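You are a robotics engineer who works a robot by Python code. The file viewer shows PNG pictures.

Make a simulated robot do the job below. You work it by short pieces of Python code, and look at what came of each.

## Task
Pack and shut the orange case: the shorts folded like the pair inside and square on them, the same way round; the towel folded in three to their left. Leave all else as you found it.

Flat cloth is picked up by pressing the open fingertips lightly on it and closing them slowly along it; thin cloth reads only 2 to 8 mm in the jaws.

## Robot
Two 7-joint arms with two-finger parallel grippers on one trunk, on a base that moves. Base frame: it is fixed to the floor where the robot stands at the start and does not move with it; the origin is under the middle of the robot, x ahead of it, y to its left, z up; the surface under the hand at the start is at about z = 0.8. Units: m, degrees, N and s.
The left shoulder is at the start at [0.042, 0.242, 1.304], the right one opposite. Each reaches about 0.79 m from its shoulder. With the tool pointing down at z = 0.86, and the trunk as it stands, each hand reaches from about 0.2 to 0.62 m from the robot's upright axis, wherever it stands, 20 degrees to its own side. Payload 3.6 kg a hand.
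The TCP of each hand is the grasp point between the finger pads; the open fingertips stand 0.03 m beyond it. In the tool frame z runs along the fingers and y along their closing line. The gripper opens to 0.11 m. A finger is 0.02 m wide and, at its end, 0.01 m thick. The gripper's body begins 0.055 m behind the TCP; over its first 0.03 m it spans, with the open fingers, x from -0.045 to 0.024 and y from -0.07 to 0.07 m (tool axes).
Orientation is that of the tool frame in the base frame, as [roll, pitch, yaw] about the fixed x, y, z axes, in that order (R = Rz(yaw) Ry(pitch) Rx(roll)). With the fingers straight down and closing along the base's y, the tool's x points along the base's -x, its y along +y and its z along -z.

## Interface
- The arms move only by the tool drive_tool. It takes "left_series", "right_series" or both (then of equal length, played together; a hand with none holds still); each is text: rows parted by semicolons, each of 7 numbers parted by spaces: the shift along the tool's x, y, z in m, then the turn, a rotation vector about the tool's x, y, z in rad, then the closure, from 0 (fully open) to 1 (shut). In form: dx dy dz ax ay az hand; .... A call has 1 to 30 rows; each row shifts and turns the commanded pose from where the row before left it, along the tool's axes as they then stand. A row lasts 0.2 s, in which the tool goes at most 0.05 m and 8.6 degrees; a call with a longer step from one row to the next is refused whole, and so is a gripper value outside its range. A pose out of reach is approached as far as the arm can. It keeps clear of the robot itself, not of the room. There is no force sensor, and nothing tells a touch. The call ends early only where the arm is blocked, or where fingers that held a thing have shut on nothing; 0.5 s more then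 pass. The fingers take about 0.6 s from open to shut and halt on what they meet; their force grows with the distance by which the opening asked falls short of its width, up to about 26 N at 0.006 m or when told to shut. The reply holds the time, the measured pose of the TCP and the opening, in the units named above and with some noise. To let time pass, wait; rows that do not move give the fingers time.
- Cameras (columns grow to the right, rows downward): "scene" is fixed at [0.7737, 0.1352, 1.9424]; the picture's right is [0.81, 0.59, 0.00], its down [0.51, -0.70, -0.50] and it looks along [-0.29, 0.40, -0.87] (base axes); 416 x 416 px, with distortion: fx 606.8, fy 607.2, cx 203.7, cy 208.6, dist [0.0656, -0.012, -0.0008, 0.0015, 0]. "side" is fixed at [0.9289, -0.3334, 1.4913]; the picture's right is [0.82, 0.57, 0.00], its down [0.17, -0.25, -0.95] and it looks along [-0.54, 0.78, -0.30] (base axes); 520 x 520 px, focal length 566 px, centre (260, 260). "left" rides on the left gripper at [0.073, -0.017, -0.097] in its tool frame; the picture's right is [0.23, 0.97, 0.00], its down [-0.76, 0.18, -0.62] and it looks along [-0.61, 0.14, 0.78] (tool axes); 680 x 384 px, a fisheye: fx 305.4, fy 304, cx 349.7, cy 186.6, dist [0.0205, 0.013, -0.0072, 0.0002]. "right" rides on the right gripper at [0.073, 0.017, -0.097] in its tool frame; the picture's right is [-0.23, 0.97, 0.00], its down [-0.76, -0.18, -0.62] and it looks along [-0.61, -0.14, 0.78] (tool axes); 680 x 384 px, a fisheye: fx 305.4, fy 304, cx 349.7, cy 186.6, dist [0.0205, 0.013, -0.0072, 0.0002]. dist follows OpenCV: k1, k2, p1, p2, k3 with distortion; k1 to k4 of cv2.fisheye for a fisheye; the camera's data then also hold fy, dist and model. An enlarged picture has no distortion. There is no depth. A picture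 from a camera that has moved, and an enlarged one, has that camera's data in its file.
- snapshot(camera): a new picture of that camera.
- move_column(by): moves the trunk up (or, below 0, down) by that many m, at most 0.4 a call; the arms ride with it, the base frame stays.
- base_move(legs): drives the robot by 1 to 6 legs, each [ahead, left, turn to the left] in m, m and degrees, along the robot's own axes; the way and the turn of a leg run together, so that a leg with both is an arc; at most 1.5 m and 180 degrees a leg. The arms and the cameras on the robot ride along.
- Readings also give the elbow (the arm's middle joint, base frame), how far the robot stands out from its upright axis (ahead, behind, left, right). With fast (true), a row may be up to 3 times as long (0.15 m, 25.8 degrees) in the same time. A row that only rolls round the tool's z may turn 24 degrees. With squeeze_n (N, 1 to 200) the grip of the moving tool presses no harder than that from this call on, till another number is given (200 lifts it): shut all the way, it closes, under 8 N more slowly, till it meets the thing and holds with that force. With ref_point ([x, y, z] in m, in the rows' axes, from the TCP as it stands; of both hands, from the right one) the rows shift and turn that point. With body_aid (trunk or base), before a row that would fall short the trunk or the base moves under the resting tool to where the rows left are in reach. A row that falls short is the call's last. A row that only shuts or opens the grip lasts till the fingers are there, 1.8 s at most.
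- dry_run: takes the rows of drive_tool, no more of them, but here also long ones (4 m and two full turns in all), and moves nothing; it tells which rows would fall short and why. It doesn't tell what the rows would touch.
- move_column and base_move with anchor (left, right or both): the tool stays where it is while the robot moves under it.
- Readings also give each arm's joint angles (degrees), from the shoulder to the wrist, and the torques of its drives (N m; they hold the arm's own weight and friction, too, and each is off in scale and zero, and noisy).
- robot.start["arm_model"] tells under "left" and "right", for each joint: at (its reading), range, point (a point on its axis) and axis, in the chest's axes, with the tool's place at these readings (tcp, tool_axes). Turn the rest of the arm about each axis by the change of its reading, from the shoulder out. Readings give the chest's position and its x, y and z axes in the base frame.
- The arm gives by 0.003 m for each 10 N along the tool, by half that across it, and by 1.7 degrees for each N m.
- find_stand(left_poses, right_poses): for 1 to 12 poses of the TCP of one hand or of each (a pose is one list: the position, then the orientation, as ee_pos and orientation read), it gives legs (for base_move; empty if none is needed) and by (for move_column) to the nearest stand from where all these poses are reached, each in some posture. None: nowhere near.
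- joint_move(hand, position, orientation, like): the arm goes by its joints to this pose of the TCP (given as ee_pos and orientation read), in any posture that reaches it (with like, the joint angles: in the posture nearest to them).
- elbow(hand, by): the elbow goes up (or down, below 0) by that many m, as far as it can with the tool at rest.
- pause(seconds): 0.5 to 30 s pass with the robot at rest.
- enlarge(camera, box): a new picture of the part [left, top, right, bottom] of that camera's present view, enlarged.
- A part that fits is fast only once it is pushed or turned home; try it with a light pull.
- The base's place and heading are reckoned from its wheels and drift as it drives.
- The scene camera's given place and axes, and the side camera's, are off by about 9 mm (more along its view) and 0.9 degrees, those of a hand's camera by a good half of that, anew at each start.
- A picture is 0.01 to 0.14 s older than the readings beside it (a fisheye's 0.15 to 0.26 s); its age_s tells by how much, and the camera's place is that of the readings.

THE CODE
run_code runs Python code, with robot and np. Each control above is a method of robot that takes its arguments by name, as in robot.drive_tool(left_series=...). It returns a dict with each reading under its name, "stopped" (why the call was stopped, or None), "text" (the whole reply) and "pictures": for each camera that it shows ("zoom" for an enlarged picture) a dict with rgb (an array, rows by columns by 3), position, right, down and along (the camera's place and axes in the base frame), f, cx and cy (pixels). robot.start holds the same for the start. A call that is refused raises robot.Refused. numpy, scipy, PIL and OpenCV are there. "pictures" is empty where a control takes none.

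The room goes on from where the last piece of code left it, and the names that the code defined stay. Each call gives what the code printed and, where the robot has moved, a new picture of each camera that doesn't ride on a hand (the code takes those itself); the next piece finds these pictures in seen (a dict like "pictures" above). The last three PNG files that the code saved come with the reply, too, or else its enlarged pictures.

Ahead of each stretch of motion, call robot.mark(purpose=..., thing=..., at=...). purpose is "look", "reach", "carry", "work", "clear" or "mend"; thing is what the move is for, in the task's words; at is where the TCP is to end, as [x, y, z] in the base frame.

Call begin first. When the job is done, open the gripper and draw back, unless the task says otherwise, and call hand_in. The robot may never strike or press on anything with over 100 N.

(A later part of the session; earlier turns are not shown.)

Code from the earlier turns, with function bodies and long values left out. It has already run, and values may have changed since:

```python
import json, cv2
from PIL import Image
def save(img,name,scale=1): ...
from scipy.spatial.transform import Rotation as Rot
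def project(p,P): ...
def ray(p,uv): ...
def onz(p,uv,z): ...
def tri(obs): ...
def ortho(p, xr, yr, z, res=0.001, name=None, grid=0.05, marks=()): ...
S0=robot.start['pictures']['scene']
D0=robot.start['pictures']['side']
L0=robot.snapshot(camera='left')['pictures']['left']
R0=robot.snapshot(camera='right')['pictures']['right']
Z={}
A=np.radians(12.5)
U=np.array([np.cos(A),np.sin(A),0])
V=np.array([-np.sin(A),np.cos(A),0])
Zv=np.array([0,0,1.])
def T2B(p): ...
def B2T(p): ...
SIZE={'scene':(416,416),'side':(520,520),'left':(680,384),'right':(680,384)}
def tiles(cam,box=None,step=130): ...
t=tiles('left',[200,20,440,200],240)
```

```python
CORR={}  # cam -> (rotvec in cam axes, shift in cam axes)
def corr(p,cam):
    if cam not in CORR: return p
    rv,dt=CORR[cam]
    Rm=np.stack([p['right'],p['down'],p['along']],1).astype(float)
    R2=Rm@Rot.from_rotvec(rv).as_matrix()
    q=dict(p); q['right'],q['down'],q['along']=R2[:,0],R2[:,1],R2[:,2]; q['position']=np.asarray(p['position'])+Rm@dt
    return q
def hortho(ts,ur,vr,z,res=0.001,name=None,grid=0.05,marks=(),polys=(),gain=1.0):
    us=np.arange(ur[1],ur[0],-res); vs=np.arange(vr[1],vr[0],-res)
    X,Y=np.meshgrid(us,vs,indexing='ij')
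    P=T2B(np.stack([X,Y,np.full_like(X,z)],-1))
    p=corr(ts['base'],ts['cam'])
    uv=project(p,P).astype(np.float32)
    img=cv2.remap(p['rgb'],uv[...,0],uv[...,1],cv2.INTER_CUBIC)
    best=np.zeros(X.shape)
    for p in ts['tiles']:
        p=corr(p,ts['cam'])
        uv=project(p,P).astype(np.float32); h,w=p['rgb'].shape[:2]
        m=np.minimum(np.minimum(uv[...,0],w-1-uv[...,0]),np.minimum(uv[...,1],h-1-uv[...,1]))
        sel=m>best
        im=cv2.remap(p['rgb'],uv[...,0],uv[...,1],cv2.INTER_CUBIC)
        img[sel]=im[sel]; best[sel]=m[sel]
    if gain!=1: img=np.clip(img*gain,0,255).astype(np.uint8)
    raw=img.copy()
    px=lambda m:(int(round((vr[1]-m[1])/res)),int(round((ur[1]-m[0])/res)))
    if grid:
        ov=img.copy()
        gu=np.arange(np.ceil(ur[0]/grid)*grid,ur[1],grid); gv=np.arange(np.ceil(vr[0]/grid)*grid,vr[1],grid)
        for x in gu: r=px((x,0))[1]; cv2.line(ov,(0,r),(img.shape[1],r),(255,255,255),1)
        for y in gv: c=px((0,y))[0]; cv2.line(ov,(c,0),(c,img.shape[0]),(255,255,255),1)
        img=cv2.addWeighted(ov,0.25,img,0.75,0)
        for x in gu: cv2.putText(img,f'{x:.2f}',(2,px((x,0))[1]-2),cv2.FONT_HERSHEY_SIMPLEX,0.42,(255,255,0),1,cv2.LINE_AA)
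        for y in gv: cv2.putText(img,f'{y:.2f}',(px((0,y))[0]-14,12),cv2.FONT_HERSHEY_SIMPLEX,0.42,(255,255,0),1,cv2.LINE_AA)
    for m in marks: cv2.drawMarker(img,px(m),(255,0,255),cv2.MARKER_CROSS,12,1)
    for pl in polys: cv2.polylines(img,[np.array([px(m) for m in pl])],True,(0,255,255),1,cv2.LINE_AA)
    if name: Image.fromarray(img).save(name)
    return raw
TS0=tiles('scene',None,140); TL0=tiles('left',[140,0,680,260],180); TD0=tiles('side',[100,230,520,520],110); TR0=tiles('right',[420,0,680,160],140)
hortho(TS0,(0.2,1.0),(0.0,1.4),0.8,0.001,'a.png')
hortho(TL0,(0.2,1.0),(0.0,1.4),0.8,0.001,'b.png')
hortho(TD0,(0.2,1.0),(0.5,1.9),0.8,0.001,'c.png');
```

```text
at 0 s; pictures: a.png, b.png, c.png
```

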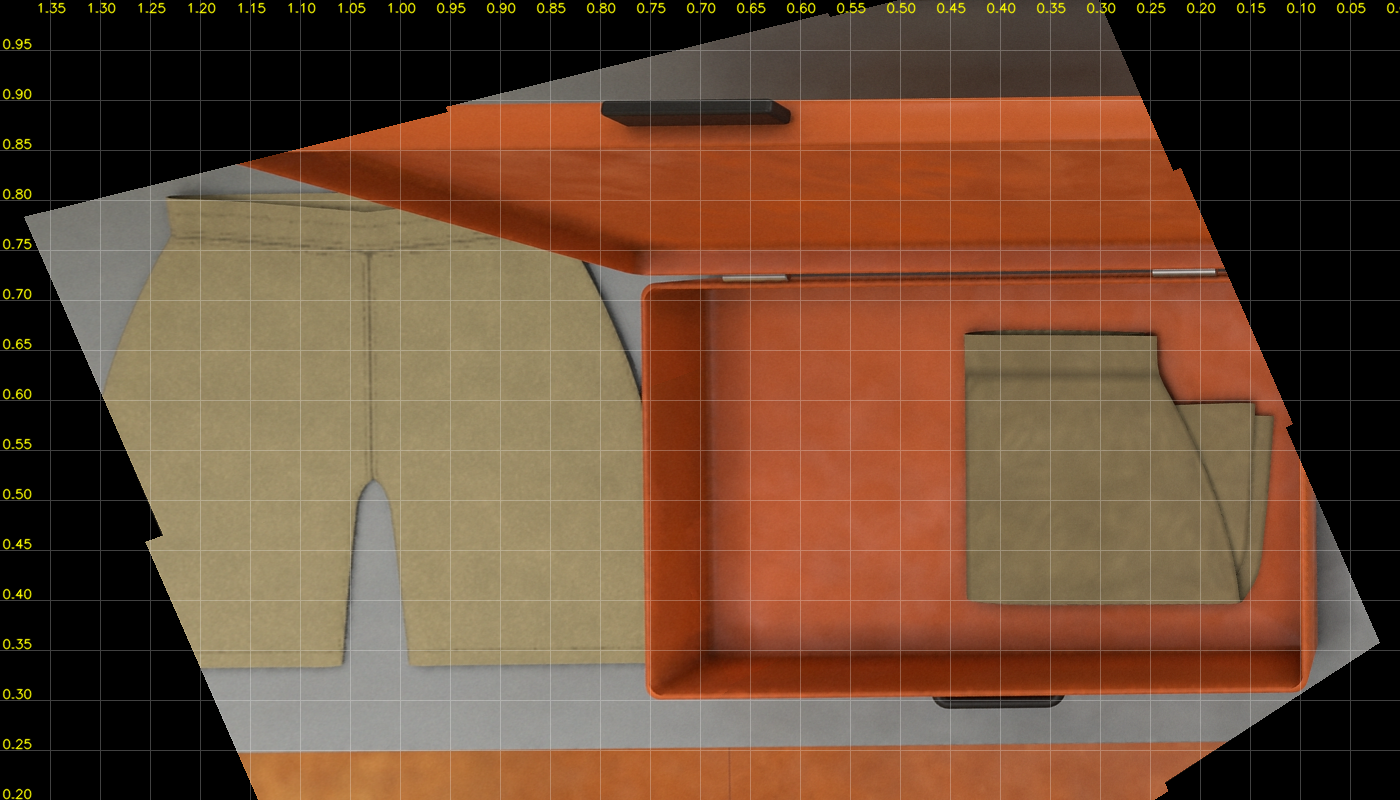

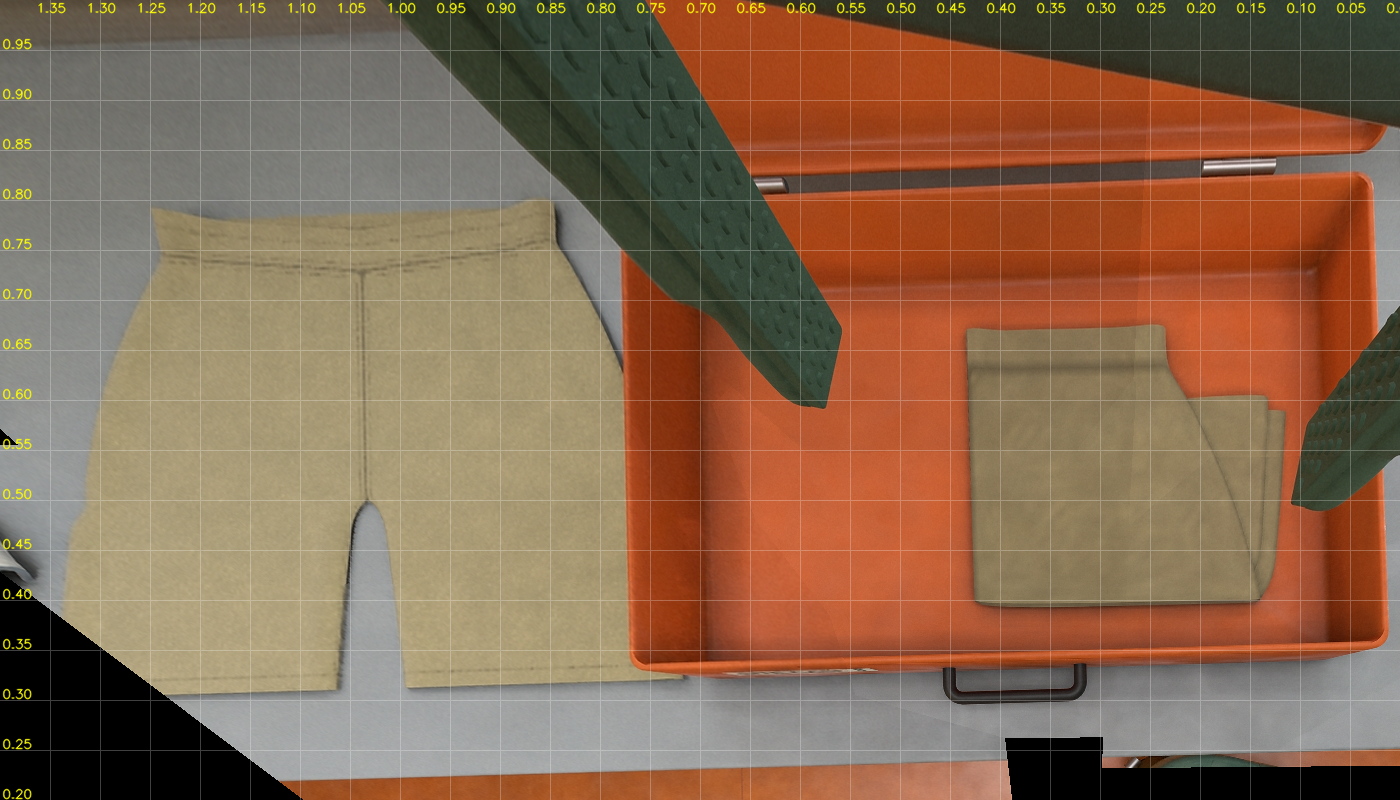

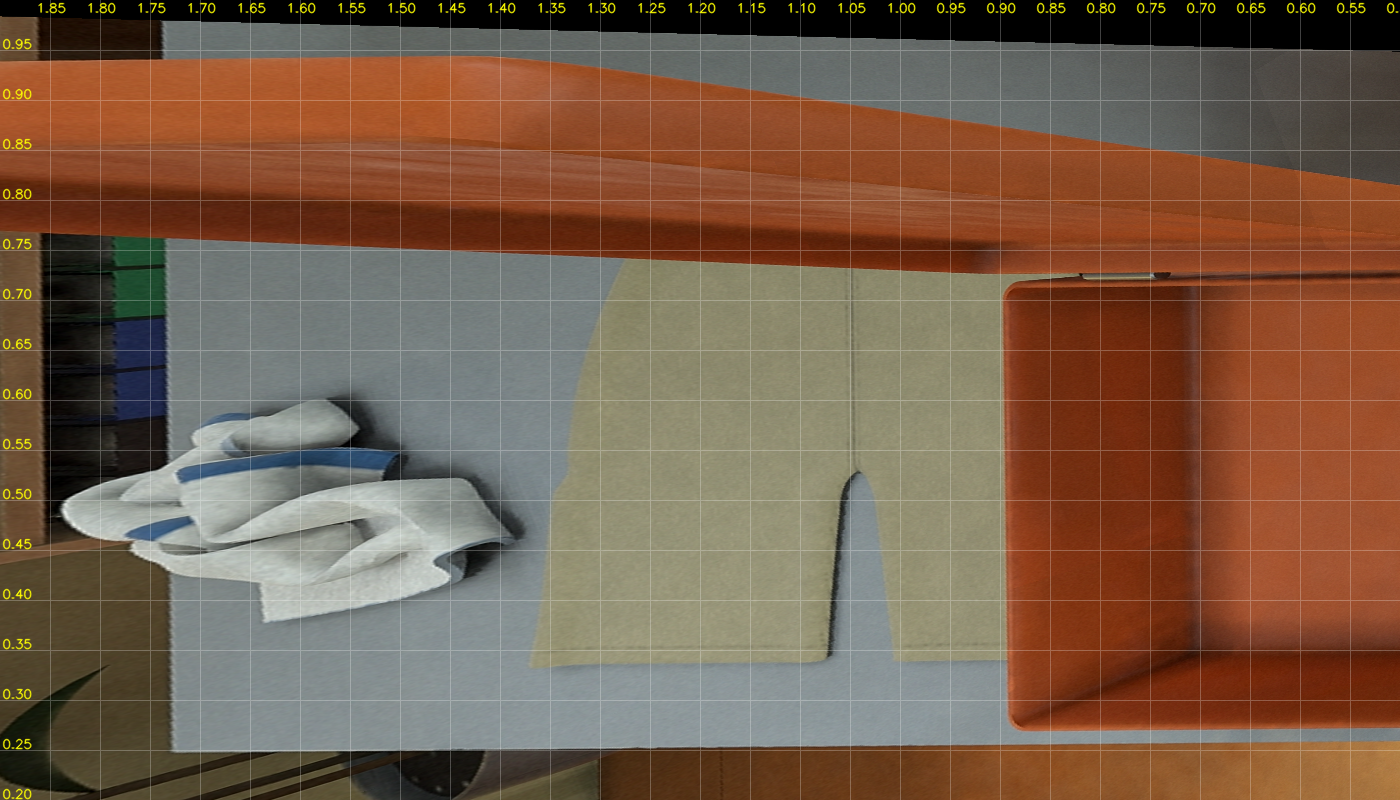

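```python
from scipy.optimize import least_squares
def oray(base,px,v1,u1=1.0,res=0.001,z=0.8):
    P=T2B(np.array([u1-px[1]*res,v1-px[0]*res,z])); d=P-base['position']; d/=np.linalg.norm(d)
    Rm=np.stack([base['right'],base['down'],base['along']],1)
    return np.linalg.solve(Rm,d)
obsS=dict(crotch=(373,479),hr=(409,667),hl=(342,666),wl=(167,197),wc=(368,253),mwl=(965,333),mwr=(1157,336),mfl=(969,601),mfr=(1241,601),mlu=(1255,403),mll=(1273,417),h1=(723,277),h2=(787,277),h3=(1152,272),h4=(1215,272),rnl=(649,696),rfl=(645,287),rnr=(1303,688))
obsL=dict(crotch=(368,501),hr=(407,688),hl=(338,690),wl=(151,208),wc=(361,271),mwl=(967,328),mwr=(1165,326),mfl=(975,601),mfr=(1259,599),mlu=(1267,396),mll=(1286,411),h2=(787,185),h3=(1203,168),h4=(1276,166),rnl=(634,667),rnr=(1385,643))
obsD=dict(crotch=(858,471),hr=(893,661),hl=(828,659),h1=(1080,276),h2=(1156,276),rnl=(1013,727),rfl=(1007,286))
hortho(TD0,(0.2,1.0),(0.0,1.0),0.8,0.001,'a.png')
hortho(TR0,(0.2,1.0),(0.0,1.0),0.8,0.001,'b.png')
z=robot.enlarge(camera='left',box=[150,0,560,20])['pictures']['zoom']; save(z['rgb'],'c.png',1.5)
```

```text
at 0 s; pictures: a.png, b.png, c.png
```

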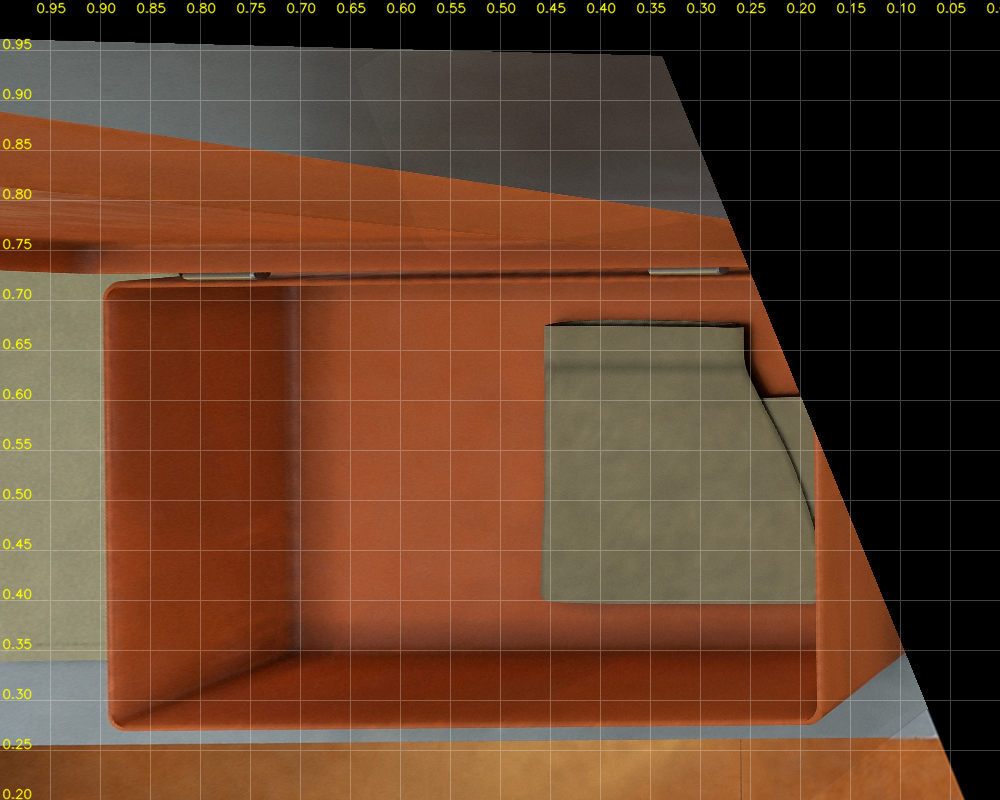

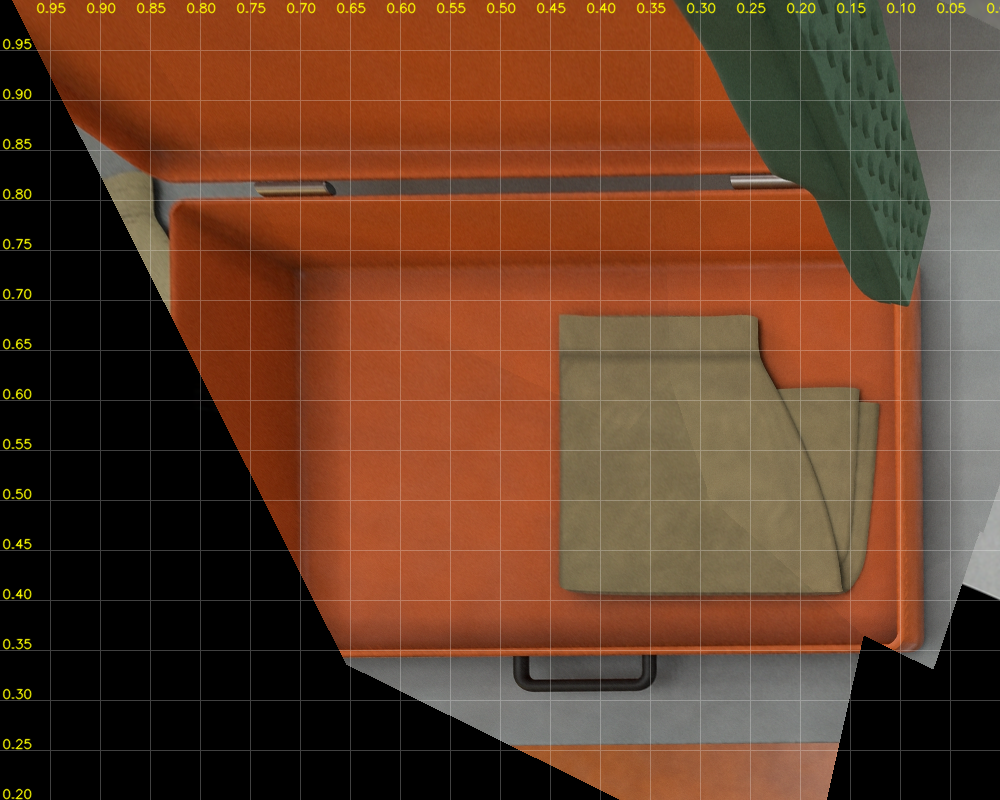

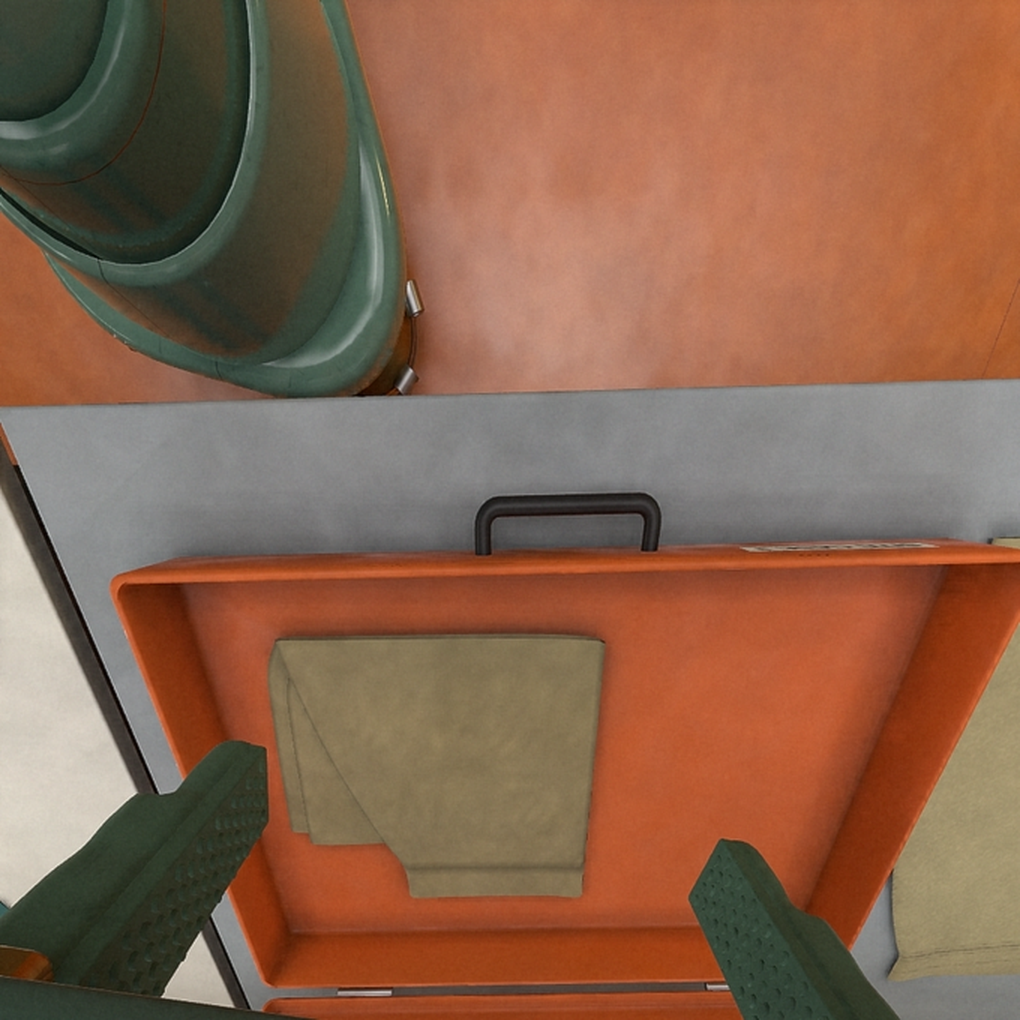

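```python
obsD2=dict(mwl=(545,325),mwr=(744,328),mfl=(542,600),h3=(649,272),h4=(723,272),rnr=(814,720))
obsR=dict(mwl=(560,315),mwr=(758,316),mfl=(561,587),mfr=(844,591),mlu=(859,389),mll=(879,404),h1=(256,188),h2=(329,189),h3=(731,182),rfl=(175,204))
CAM0={'scene':TS0['base'],'left':TL0['base'],'side':TD0['base'],'right':TR0['base']}
OB=[]
for cam,o,v1 in [('scene',obsS,1.4),('left',obsL,1.4),('side',obsD,1.9),('side',obsD2,1.0),('right',obsR,1.0)]:
    for k,px in o.items(): OB.append((cam,k,oray(CAM0[cam],px,v1)))
names=sorted({k for _,k,_ in OB}); cams=list(CAM0)
def campose(p,x):
    Rm=np.stack([p['right'],p['down'],p['along']],1).astype(float)
    return Rm@Rot.from_rotvec(x[:3]).as_matrix(), p['position']+Rm@x[3:]
def res(x):
    r=[]
    for i,c in enumerate(cams):
        s=1 if c in('scene','side') else 0.6
        r+=list(x[6*i:6*i+3]/np.radians(0.55*s))+list(x[6*i+3:6*i+6]/(0.006*s))
    P=x[24:].reshape(-1,3)
    for c,k,d in OB:
        i=cams.index(c); Rm,o=campose(CAM0[c],x[6*i:6*i+6]); D=Rm@d; D/=np.linalg.norm(D)
        w=P[names.index(k)]-o; e=w-D*(w@D)
        r+=list(e/(0.003 if k[0]=='r' else 0.0012))
    Pn={k:P[i] for i,k in enumerate(names)}
    for grp in (['h1','h2','h3','h4'],['rnl','rfl','rnr'],['hr','hl','crotch','wc'],['mwl','mwr']):
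        zz=np.array([Pn[k][2] for k in grp]); r+=list((zz-zz.mean())/0.0015)
    return np.array(r)
x0=np.concatenate([np.zeros(24),np.tile([0.4,0.5,0.8],len(names))])
sol=least_squares(res,x0,loss='soft_l1')
for i,c in enumerate(cams):
    print(c,np.degrees(sol.x[6*i:6*i+3]).round(2),sol.x[6*i+3:6*i+6].round(4)); CORR[c]=(sol.x[6*i:6*i+3],sol.x[6*i+3:6*i+6])
PT={k:B2T(sol.x[24:].reshape(-1,3)[i]) for i,k in enumerate(names)}
for k in names: print(k,PT[k].round(4))
print(np.sqrt(np.mean(sol.fun[24:]**2)))
```

```text
scene [ 0.14 -0.21 -0.28] [-0.0004  0.     -0.0142]
left [-0.2  -0.08  0.62] [-0.0005  0.0022  0.0039]
side [ 0.03 -0.54  0.07] [-0.0022 -0.0007  0.0042]
right [ 0.26  0.22 -0.32] [-0.0005 -0.0027 -0.0009]
crotch [0.5116 1.0315 0.8037]
h1 [0.7245 0.6178 0.9017]
h2 [0.7247 0.5583 0.9004]
h3 [0.7313 0.2212 0.9016]
h4 [0.7318 0.1621 0.9007]
hl [0.3232 1.0622 0.8036]
hr [0.3236 0.9928 0.8047]
mfl [0.4009 0.4211 0.8249]
mfr [0.4004 0.151  0.8207]
mll [0.583  0.1206 0.815 ]
mlu [0.597  0.1391 0.8162]
mwl [0.6652 0.428  0.8188]
mwr [0.6642 0.2364 0.8187]
rfl [0.7143 0.6913 0.8981]
rnl [0.3349 0.6864 0.8981]
rnr [0.3475 0.0799 0.8988]
wc [0.741  1.0366 0.8044]
wl [0.7959 1.2273 0.8162]
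0.2977437331666896
at 0 s; pictures: none, as the robot has not moved
```

```python
ST=robot.start
def Rof(o): return Rot.from_euler('xyz',o,degrees=True).as_matrix()
def eul(Rm): return Rot.from_matrix(Rm).as_euler('xyz',degrees=True)
RT=np.stack([U,V,Zv],1)
def tool(yaw=0,lean_u=0,lean_v=0):
    # table-frame orientation. yaw 0: camera toward the robot, closing along V. lean_u>0: fingers point ahead; lean_v>0: fingers point left
    R0=Rot.from_euler('z',yaw,degrees=True).as_matrix()@np.diag([-1.,1,-1])
    Rl=Rot.from_rotvec(np.radians([lean_v,-lean_u,0])).as_matrix()
    return RT@Rl@R0
def pose(pt,Rm): return [float(a) for a in T2B(pt)]+[float(a) for a in eul(Rm)]
def show(r): print({k:v for k,v in r.items() if k not in('pictures','text')} if False else r['text'])
# left hand waist, right hand hem
W0,W1=(0.74,1.215,0.83),(0.74,0.855,0.86); H0,H1=(0.355,1.315,0.83),(0.355,0.75,0.86)
r=robot.find_stand(left_poses=[pose(W0,tool()),pose(W1,tool())],right_poses=[pose(H0,tool()),pose(H1,tool())]); show(r)
r=robot.find_stand(right_poses=[pose(W0,tool()),pose(W1,tool())],left_poses=[pose(H0,tool()),pose(H1,tool())]); show(r)
r=robot.find_stand(left_poses=[pose(W0,tool())]); show(r)
print(r.keys())
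```

```text
legs: None
by: None
legs: None
by: None
legs: [[-0.075, 0.975, 0.0], [0.0, 0.0, -15.0]]
by: -0.1
dict_keys(['stopped', 'text', 'legs', 'by', 'pictures'])
at 0 s; pictures: scene, side
```

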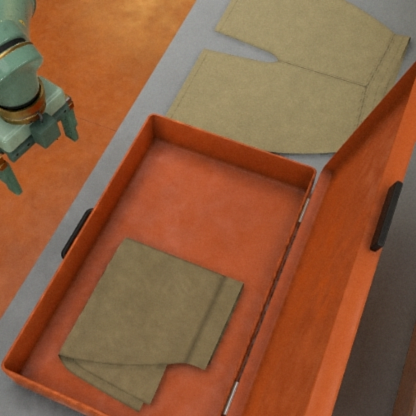

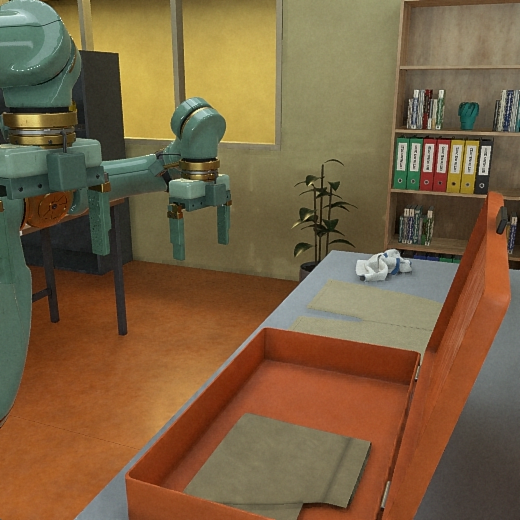

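```python
AM=ST['arm_model']
def rotm(a,t):
    K=np.array([[0,-a[2],a[1]],[a[2],0,-a[0]],[-a[1],a[0],0]]); return np.eye(3)+np.sin(t)*K+(1-np.cos(t))*K@K
MD={}
for h in AM:
    m=AM[h]; ax=np.array(m['axis']); ax/=np.linalg.norm(ax,axis=1)[:,None]
    MD[h]=dict(at=np.radians(m['at']),rng=np.radians(m['range']),pt=np.array(m['point']),ax=ax,tcp=np.array(m['tcp']),R=np.array(m['tool_axes']).T)
def fk(h,q):
    m=MD[h]; Rm=np.eye(3); t=np.zeros(3); pts=[]; axs=[]
    for i in range(7):
        pts.append(Rm@m['pt'][i]+t); axs.append(Rm@m['ax'][i])
        Ri=rotm(m['ax'][i],q[i]-m['at'][i]); t=t+Rm@(m['pt'][i]-Ri@m['pt'][i]); Rm=Rm@Ri
    return Rm@m['tcp']+t,Rm@m['R'],np.array(pts),np.array(axs)
def ik(h,p,Rd,q0,it=60,mid=0.0):
    m=MD[h]; q=q0.copy(); lo=m['rng'][:,0]+0.03; hi=m['rng'][:,1]-0.03
    for _ in range(it):
        P,Rm,pts,axs=fk(h,q)
        e=np.concatenate([p-P,0.2*Rot.from_matrix(Rd@Rm.T).as_rotvec()])
        if np.linalg.norm(e)<2e-4: break
        J=np.vstack([np.cross(axs,P-pts).T,0.2*axs.T])
        w=np.ones(7)
        for _2 in range(2):
            Jw=J*w; dq=w*(Jw.T@np.linalg.solve(Jw@Jw.T+1e-4*np.eye(6),e))
            w=np.where(((q+dq)<lo)|((q+dq)>hi),0.05,w)
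        s=np.abs(dq).max(); dq*=min(1,0.3/s)
        q=np.clip(q+dq,lo,hi)
    return q,np.linalg.norm(e)
C0=np.array(ST['chest position']); CA0=np.array(ST['chest axes']).T
for h in('left','right'):
    P,Rm,pts,_=fk(h,np.radians(ST[h+'_joint angles'])); print(C0+CA0@P,eul(CA0@Rm),C0+CA0@pts[3])
# trunk probe through find_stand: far poses straight ahead
for x in (0.55,0.62,0.68,0.74,0.8):
    r=robot.find_stand(left_poses=[[x,0.24,0.83,180,0,180]]); print(x,r['legs'],r['by'])
def rows_text(rows): return '; '.join(' '.join(f'{v:.5f}' for v in r) for r in rows)
for x in (0.55,0.6,0.65,0.7,0.75):
    d=Rof(ST['left_orientation']).T@(np.array([x,0.24,0.83])-ST['left_ee_pos'])
    r=robot.dry_run(left_series=rows_text([list(d)+[0,0,0,0]])); print(x,r['text'])
```

```text
[0.280962   0.40178721 1.22668475] [-179.6046457    -0.45954432  179.83117071] [0.06294059 0.55449771 1.30426484]
[0.41345386 0.01460068 1.32469988] [-1.79865801e+02 -1.32694155e-01  1.79364297e+02] [ 0.29903786 -0.24878044  1.48388194]
0.55 [] -0.2
0.62 [] -0.3
0.68 [[0.0, 0.0, -15.0]] -0.3
0.74 [[0.0, 0.075, 0.0], [0.0, 0.0, -30.0]] -0.3
0.8 [[0.0, 0.075, 0.0], [0.0, 0.0, -30.0]] -0.3
0.55 left hand would fall short: row 1 (row 1: joint 1, 2 at its end (1 is at the shoulder); short by 0.169 m and 0.0 degrees; another posture of the arm reaches the last pose; with body_aid the robot looks for a place from which the rows are in reach)
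0.6 left hand would fall short: row 1 (row 1: joint 1, 2 at its end (1 is at the shoulder); short by 0.198 m and 0.0 degrees; the last pose is in reach with the trunk moved by -0.15 m; with body_aid the robot looks for a place from which the rows are in reach)
0.65 left hand would fall short: row 1 (row 1: joint 1, 2 at its end (1 is at the shoulder); short by 0.23 m and 0.0 degrees; the last pose is in reach with the trunk moved by -0.2 m; with body_aid the robot looks for a place from which the rows are in reach)
0.7 left hand would fall short: row 1 (row 1: joint 1, 2 at its end (1 is at the shoulder); short by 0.265 m and 0.0 degrees; the last pose is in reach with the trunk moved by -0.3 m; with body_aid the robot looks for a place from which the rows are in reach)
0.75 left hand would fall short: row 1 (row 1: joint 1, 2 at its end (1 is at the shoulder); short by 0.302 m and 0.0 degrees; the last pose is in reach with the trunk moved by -0.35 m; with body_aid the robot looks for a place from which the rows are in reach)
at 0 s; pictures: scene, side
```

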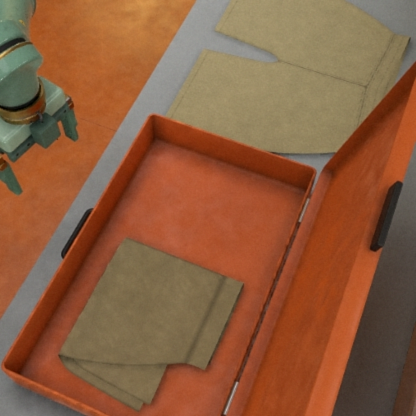

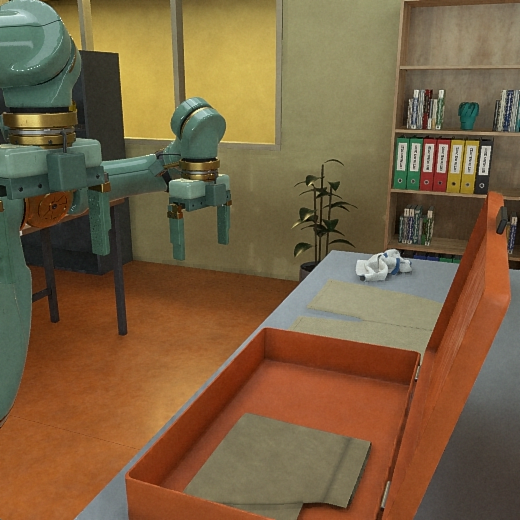

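```python
z=robot.enlarge(camera='left',box=[90,0,610,10])['pictures']['zoom']; save(z['rgb'],'a.png',1.6); ZL=z; print({k:v for k,v in z.items() if k!='rgb'})
z=robot.enlarge(camera='right',box=[90,0,610,10])['pictures']['zoom']; save(z['rgb'],'b.png',1.6); ZR=z; print({k:v for k,v in z.items() if k!='rgb'})
z=robot.enlarge(camera='side',box=[0,150,10,520])['pictures']['zoom']; save(z['rgb'],'c.png',2); ZD=z; print({k:v for k,v in z.items() if k!='rgb'})
```

```text
{'position': array([0.2098, 0.3847, 1.3252]), 'right': array([-0.2252,  0.9743, -0.0066]), 'down': array([0.7663, 0.1813, 0.6164]), 'along': array([ 0.6017,  0.1338, -0.7875]), 'f': 256.7, 'cx': 339.1, 'cy': 545.9, 'age_s': 0.17}
{'position': array([0.3402, 0.033 , 1.4221]), 'right': array([ 0.2359,  0.9718, -0.0052]), 'down': array([ 0.762 , -0.1817,  0.6215]), 'along': array([ 0.603 , -0.1506, -0.7834]), 'f': 256.7, 'cx': 339.1, 'cy': 545.9, 'age_s': 0.227}
{'position': array([ 0.9289, -0.3334,  1.4913]), 'right': array([0.8225, 0.5687, 0.    ]), 'down': array([ 0.1727, -0.2497, -0.9528]), 'along': array([-0.5419,  0.7837, -0.3036]), 'f': 796.2, 'cx': 365.4, 'cy': 154.6, 'age_s': 0.057}
at 0 s; pictures: a.png, b.png, c.png
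```

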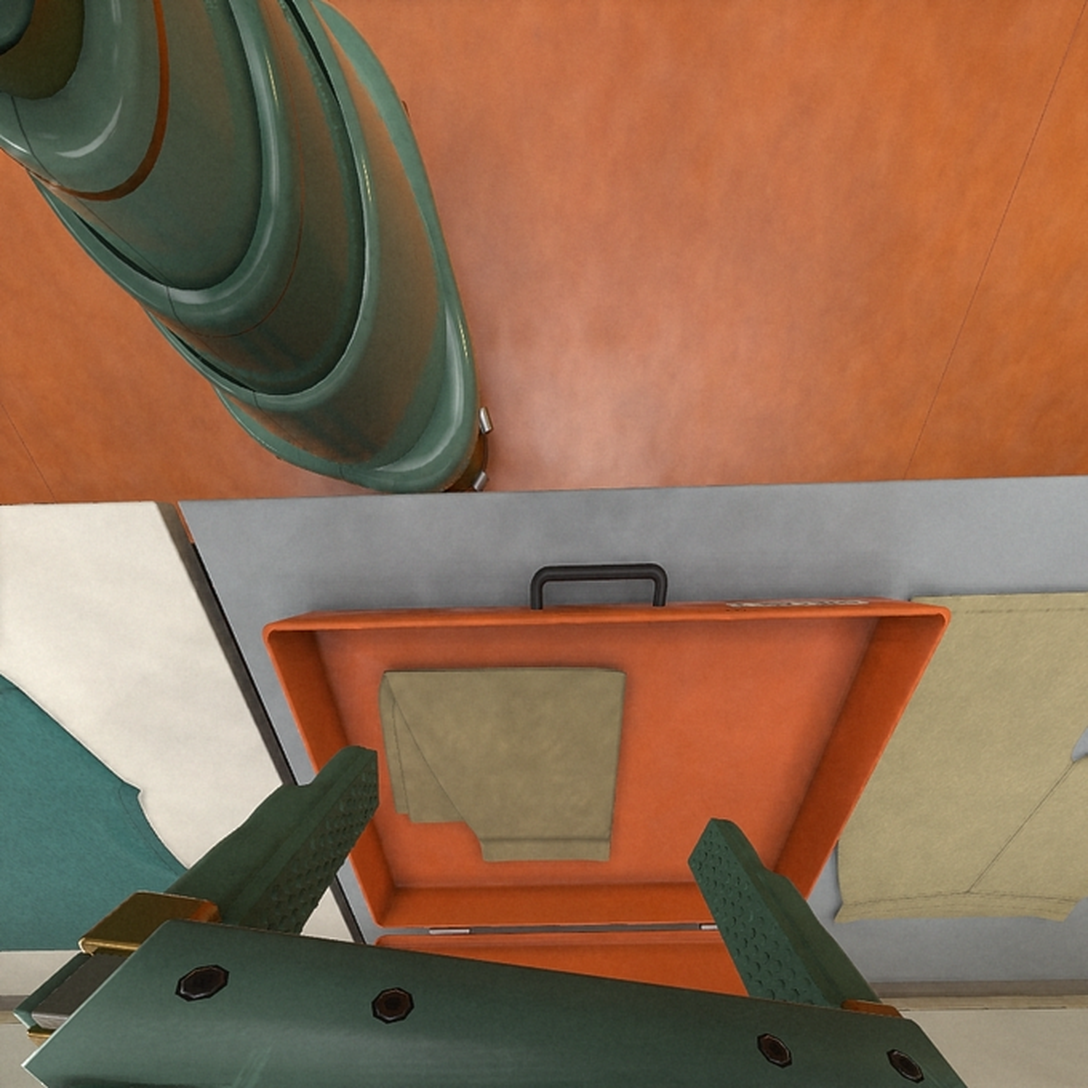

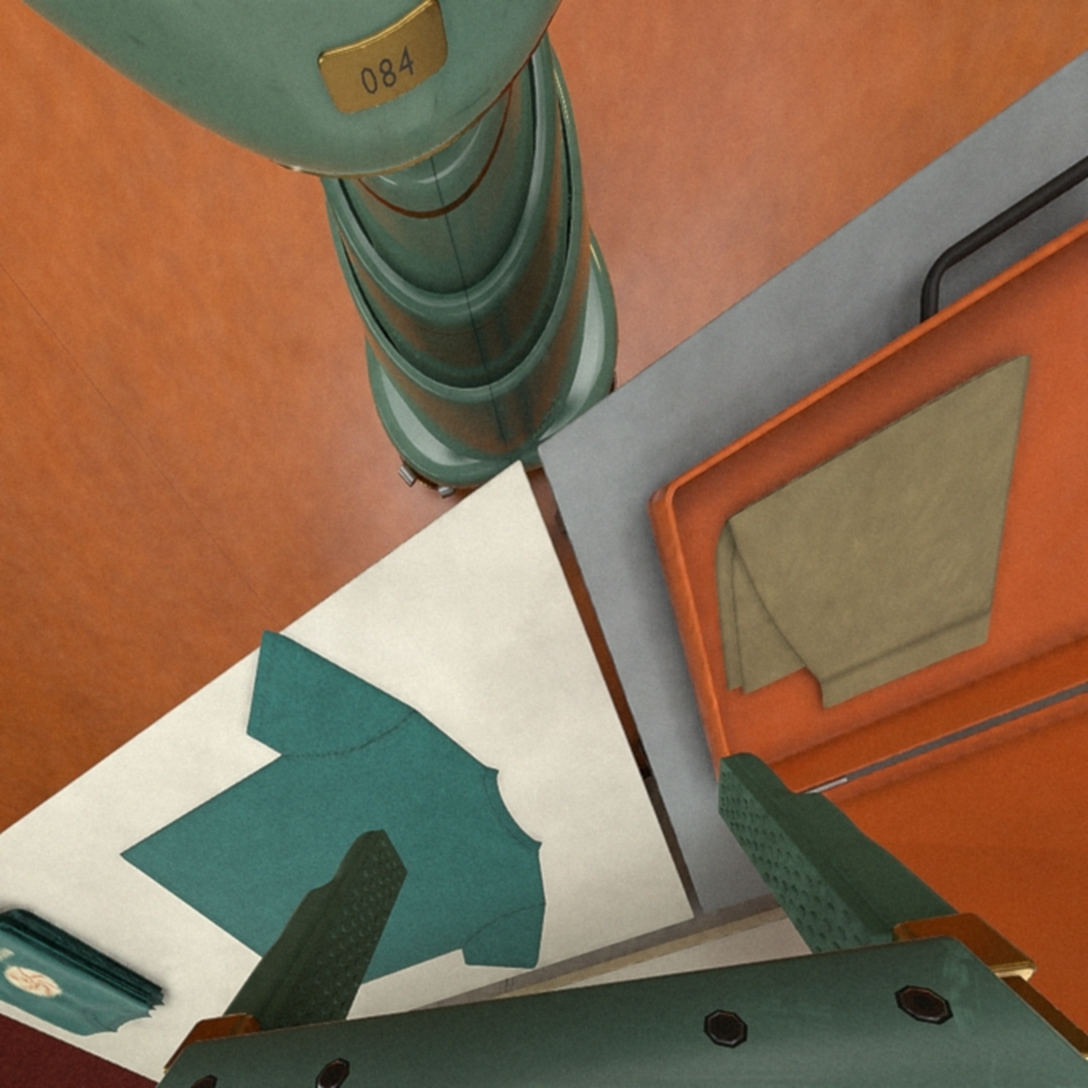

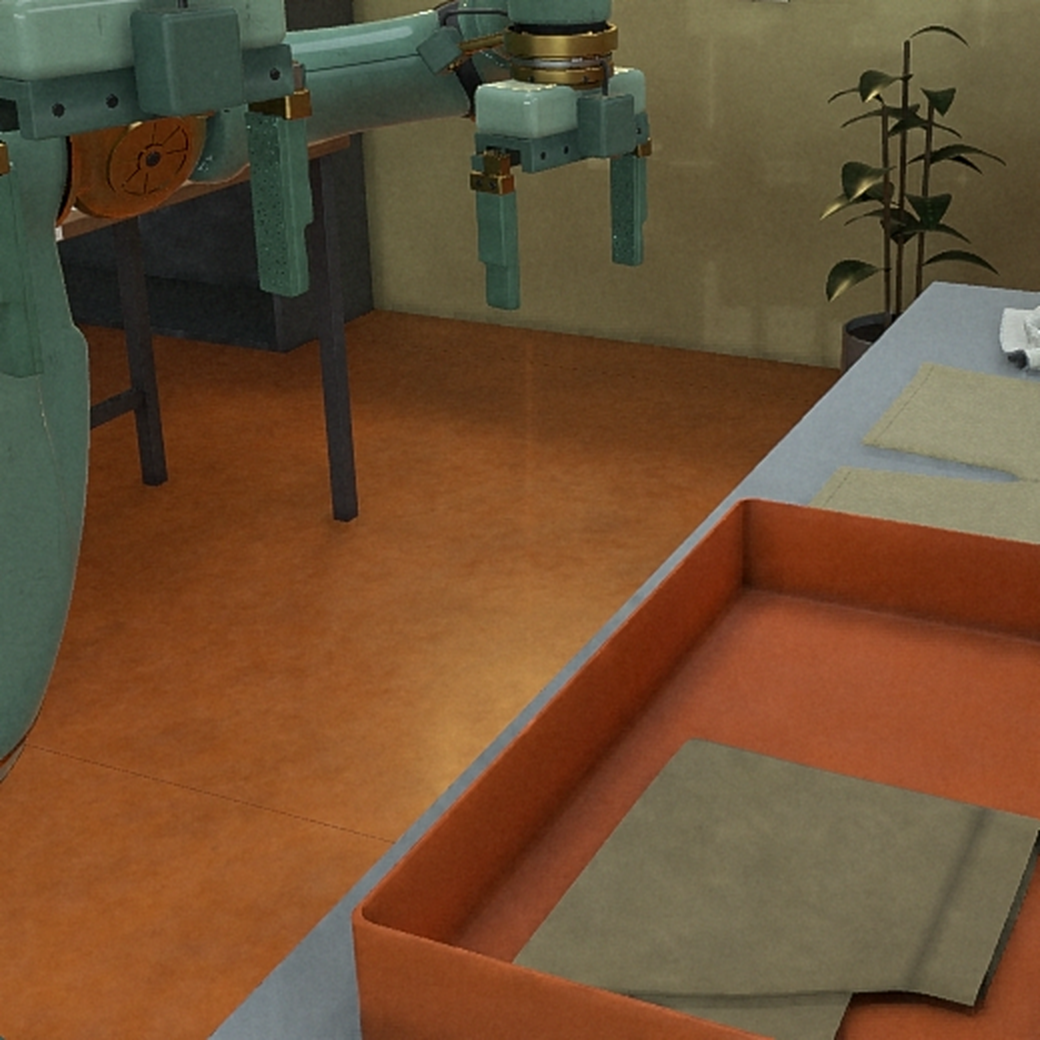

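```python
import re
for z in (0.83,):
  for x in np.arange(0.54,0.84,0.015):
    d=Rof(ST['left_orientation']).T@(np.array([x,0.24,z])-ST['left_ee_pos'])
    r=robot.dry_run(left_series=rows_text([list(d)+[0,0,0,0]])); m=re.search(r'degrees; (.*?); with body',r['text']); print(round(x,3),m.group(1) if m else r['text'])
# own model: greatest reach at the present height
rng=np.random.default_rng(0)
def sols(h,p,Rd,n=30):
    out=[]
    for _ in range(n):
        q0=rng.uniform(MD[h]['rng'][:,0],MD[h]['rng'][:,1]); q,e=ik(h,p,Rd,q0,80)
        if e<1e-3: out.append(q)
    return out
for x in (0.5,0.54,0.56,0.58):
    s=sols('left',CA0.T@(np.array([x,0.24,0.83])-C0),CA0.T@Rof([180,0,180]),12); print(x,len(s))
    for q in s[:8]: print('   ',np.degrees(q).round(0))
```

```text
0.54 another posture of the arm reaches the last pose
0.555 another posture of the arm reaches the last pose
0.57 another posture of the arm reaches the last pose
0.585 the last pose is in reach with the trunk moved by -0.1 m
0.6 the last pose is in reach with the trunk moved by -0.15 m
0.615 the last pose is in reach with the trunk moved by -0.15 m
0.63 the last pose is in reach with the trunk moved by -0.2 m
0.645 the last pose is in reach with the trunk moved by -0.2 m
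0.66 the last pose is in reach with the trunk moved by -0.25 m
0.675 the last pose is in reach with the trunk moved by -0.25 m
0.69 the last pose is in reach with the trunk moved by -0.3 m
0.705 the last pose is in reach with the trunk moved by -0.3 m
0.72 the last pose is in reach with the trunk moved by -0.35 m
0.735 the last pose is in reach with the trunk moved by -0.4 m
0.75 the last pose is in reach with the trunk moved by -0.35 m
0.765 the last pose is in reach with the trunk moved by -0.35 m
0.78 the last pose is in reach with the trunk moved by -0.4 m
0.795 no clear posture reaches the last pose from here; it does with the base 0.1 m ahead and 0.0 to the left and the trunk moved by -0.3
0.81 no clear posture reaches the last pose from here; it does with the base 0.2 m ahead and 0.0 to the left and the trunk moved by -0.15
0.825 no clear posture reaches the last pose from here; it does with the base 0.2 m ahead and 0.0 to the left and the trunk moved by -0.15
0.5 6
    [ 31.   5.  -9.  64. 153. 111. 150.]
    [  87.  -19.  145.   64. -105.  -42.  -25.]
    [  57.   30.  -81.   64. -137.   80. -166.]
    [  60.   31.  -86.   64. -133.   78. -164.]
    [ 45.  26. -56.  64.  76. -94.  57.]
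    [  84.   21. -139.   64.  -84.   46. -154.]
0.54 4
    [  42.    8.  -19.   47.   49. -101.   40.]
    [  41.    3.   -7.   47.   38. -102.   35.]
    [ 44. -12.  29.  47. 123.  98. 138.]
    [ 80. -16. 138.  47.  46.  52. 142.]
0.56 3
    [  54.   12.  -49.   34. -161.   87.  169.]
    [  74.   13. -124.   34.  129.  -62.   36.]
    [ 64.  16. -89.  34. 100. -74.  41.]
0.58 0
at 0 s; pictures: scene, side
```

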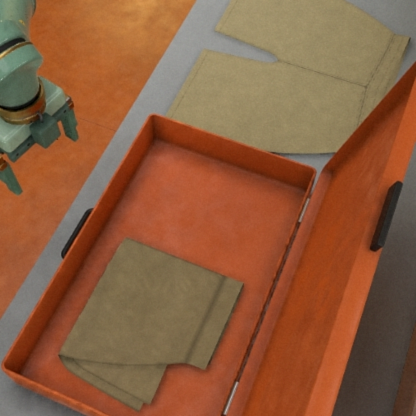

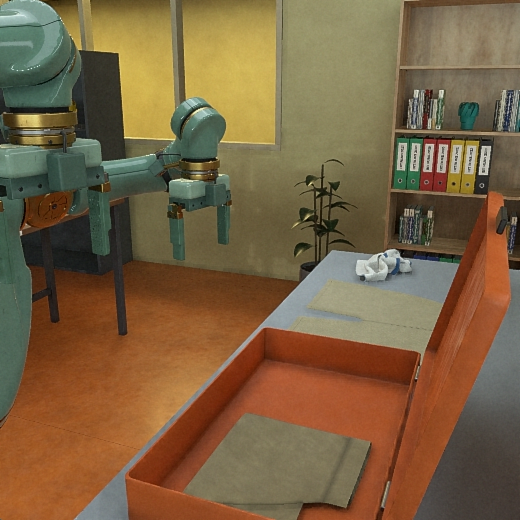

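```python
PB={k:T2B(v) for k,v in PT.items()}
A=np.radians(13.3)
U=np.array([np.cos(A),np.sin(A),0]); V=np.array([-np.sin(A),np.cos(A),0]); RT=np.stack([U,V,Zv],1)
PT={k:B2T(v) for k,v in PB.items()}
for k in names: print(k,PT[k].round(4))
hortho(TS0,(0.2,1.0),(0.0,1.4),0.803,0.001,'a.png')
hortho(TL0,(0.2,1.0),(0.0,1.4),0.803,0.001,'b.png')
hortho(TD0,(0.2,1.0),(0.5,1.9),0.803,0.001,'c.png');
```

```text
crotch [0.526  1.0242 0.8037]
h1 [0.7331 0.6077 0.9017]
h2 [0.7324 0.5481 0.9004]
h3 [0.7343 0.211  0.9016]
h4 [0.734  0.1518 0.9007]
hl [0.338  1.0575 0.8036]
hr [0.3374 0.9882 0.8047]
mfl [0.4068 0.4155 0.8249]
mfr [0.4024 0.1454 0.8207]
mll [0.5846 0.1124 0.815 ]
mlu [0.5989 0.1308 0.8162]
mwl [0.6711 0.4186 0.8188]
mwr [0.6674 0.2271 0.8187]
rfl [0.7239 0.6813 0.8981]
rnl [0.3445 0.6817 0.8981]
rnr [0.3486 0.0751 0.8988]
wc [0.7554 1.0262 0.8044]
wl [0.8129 1.216  0.8162]
at 0 s; pictures: a.png, b.png, c.png
```

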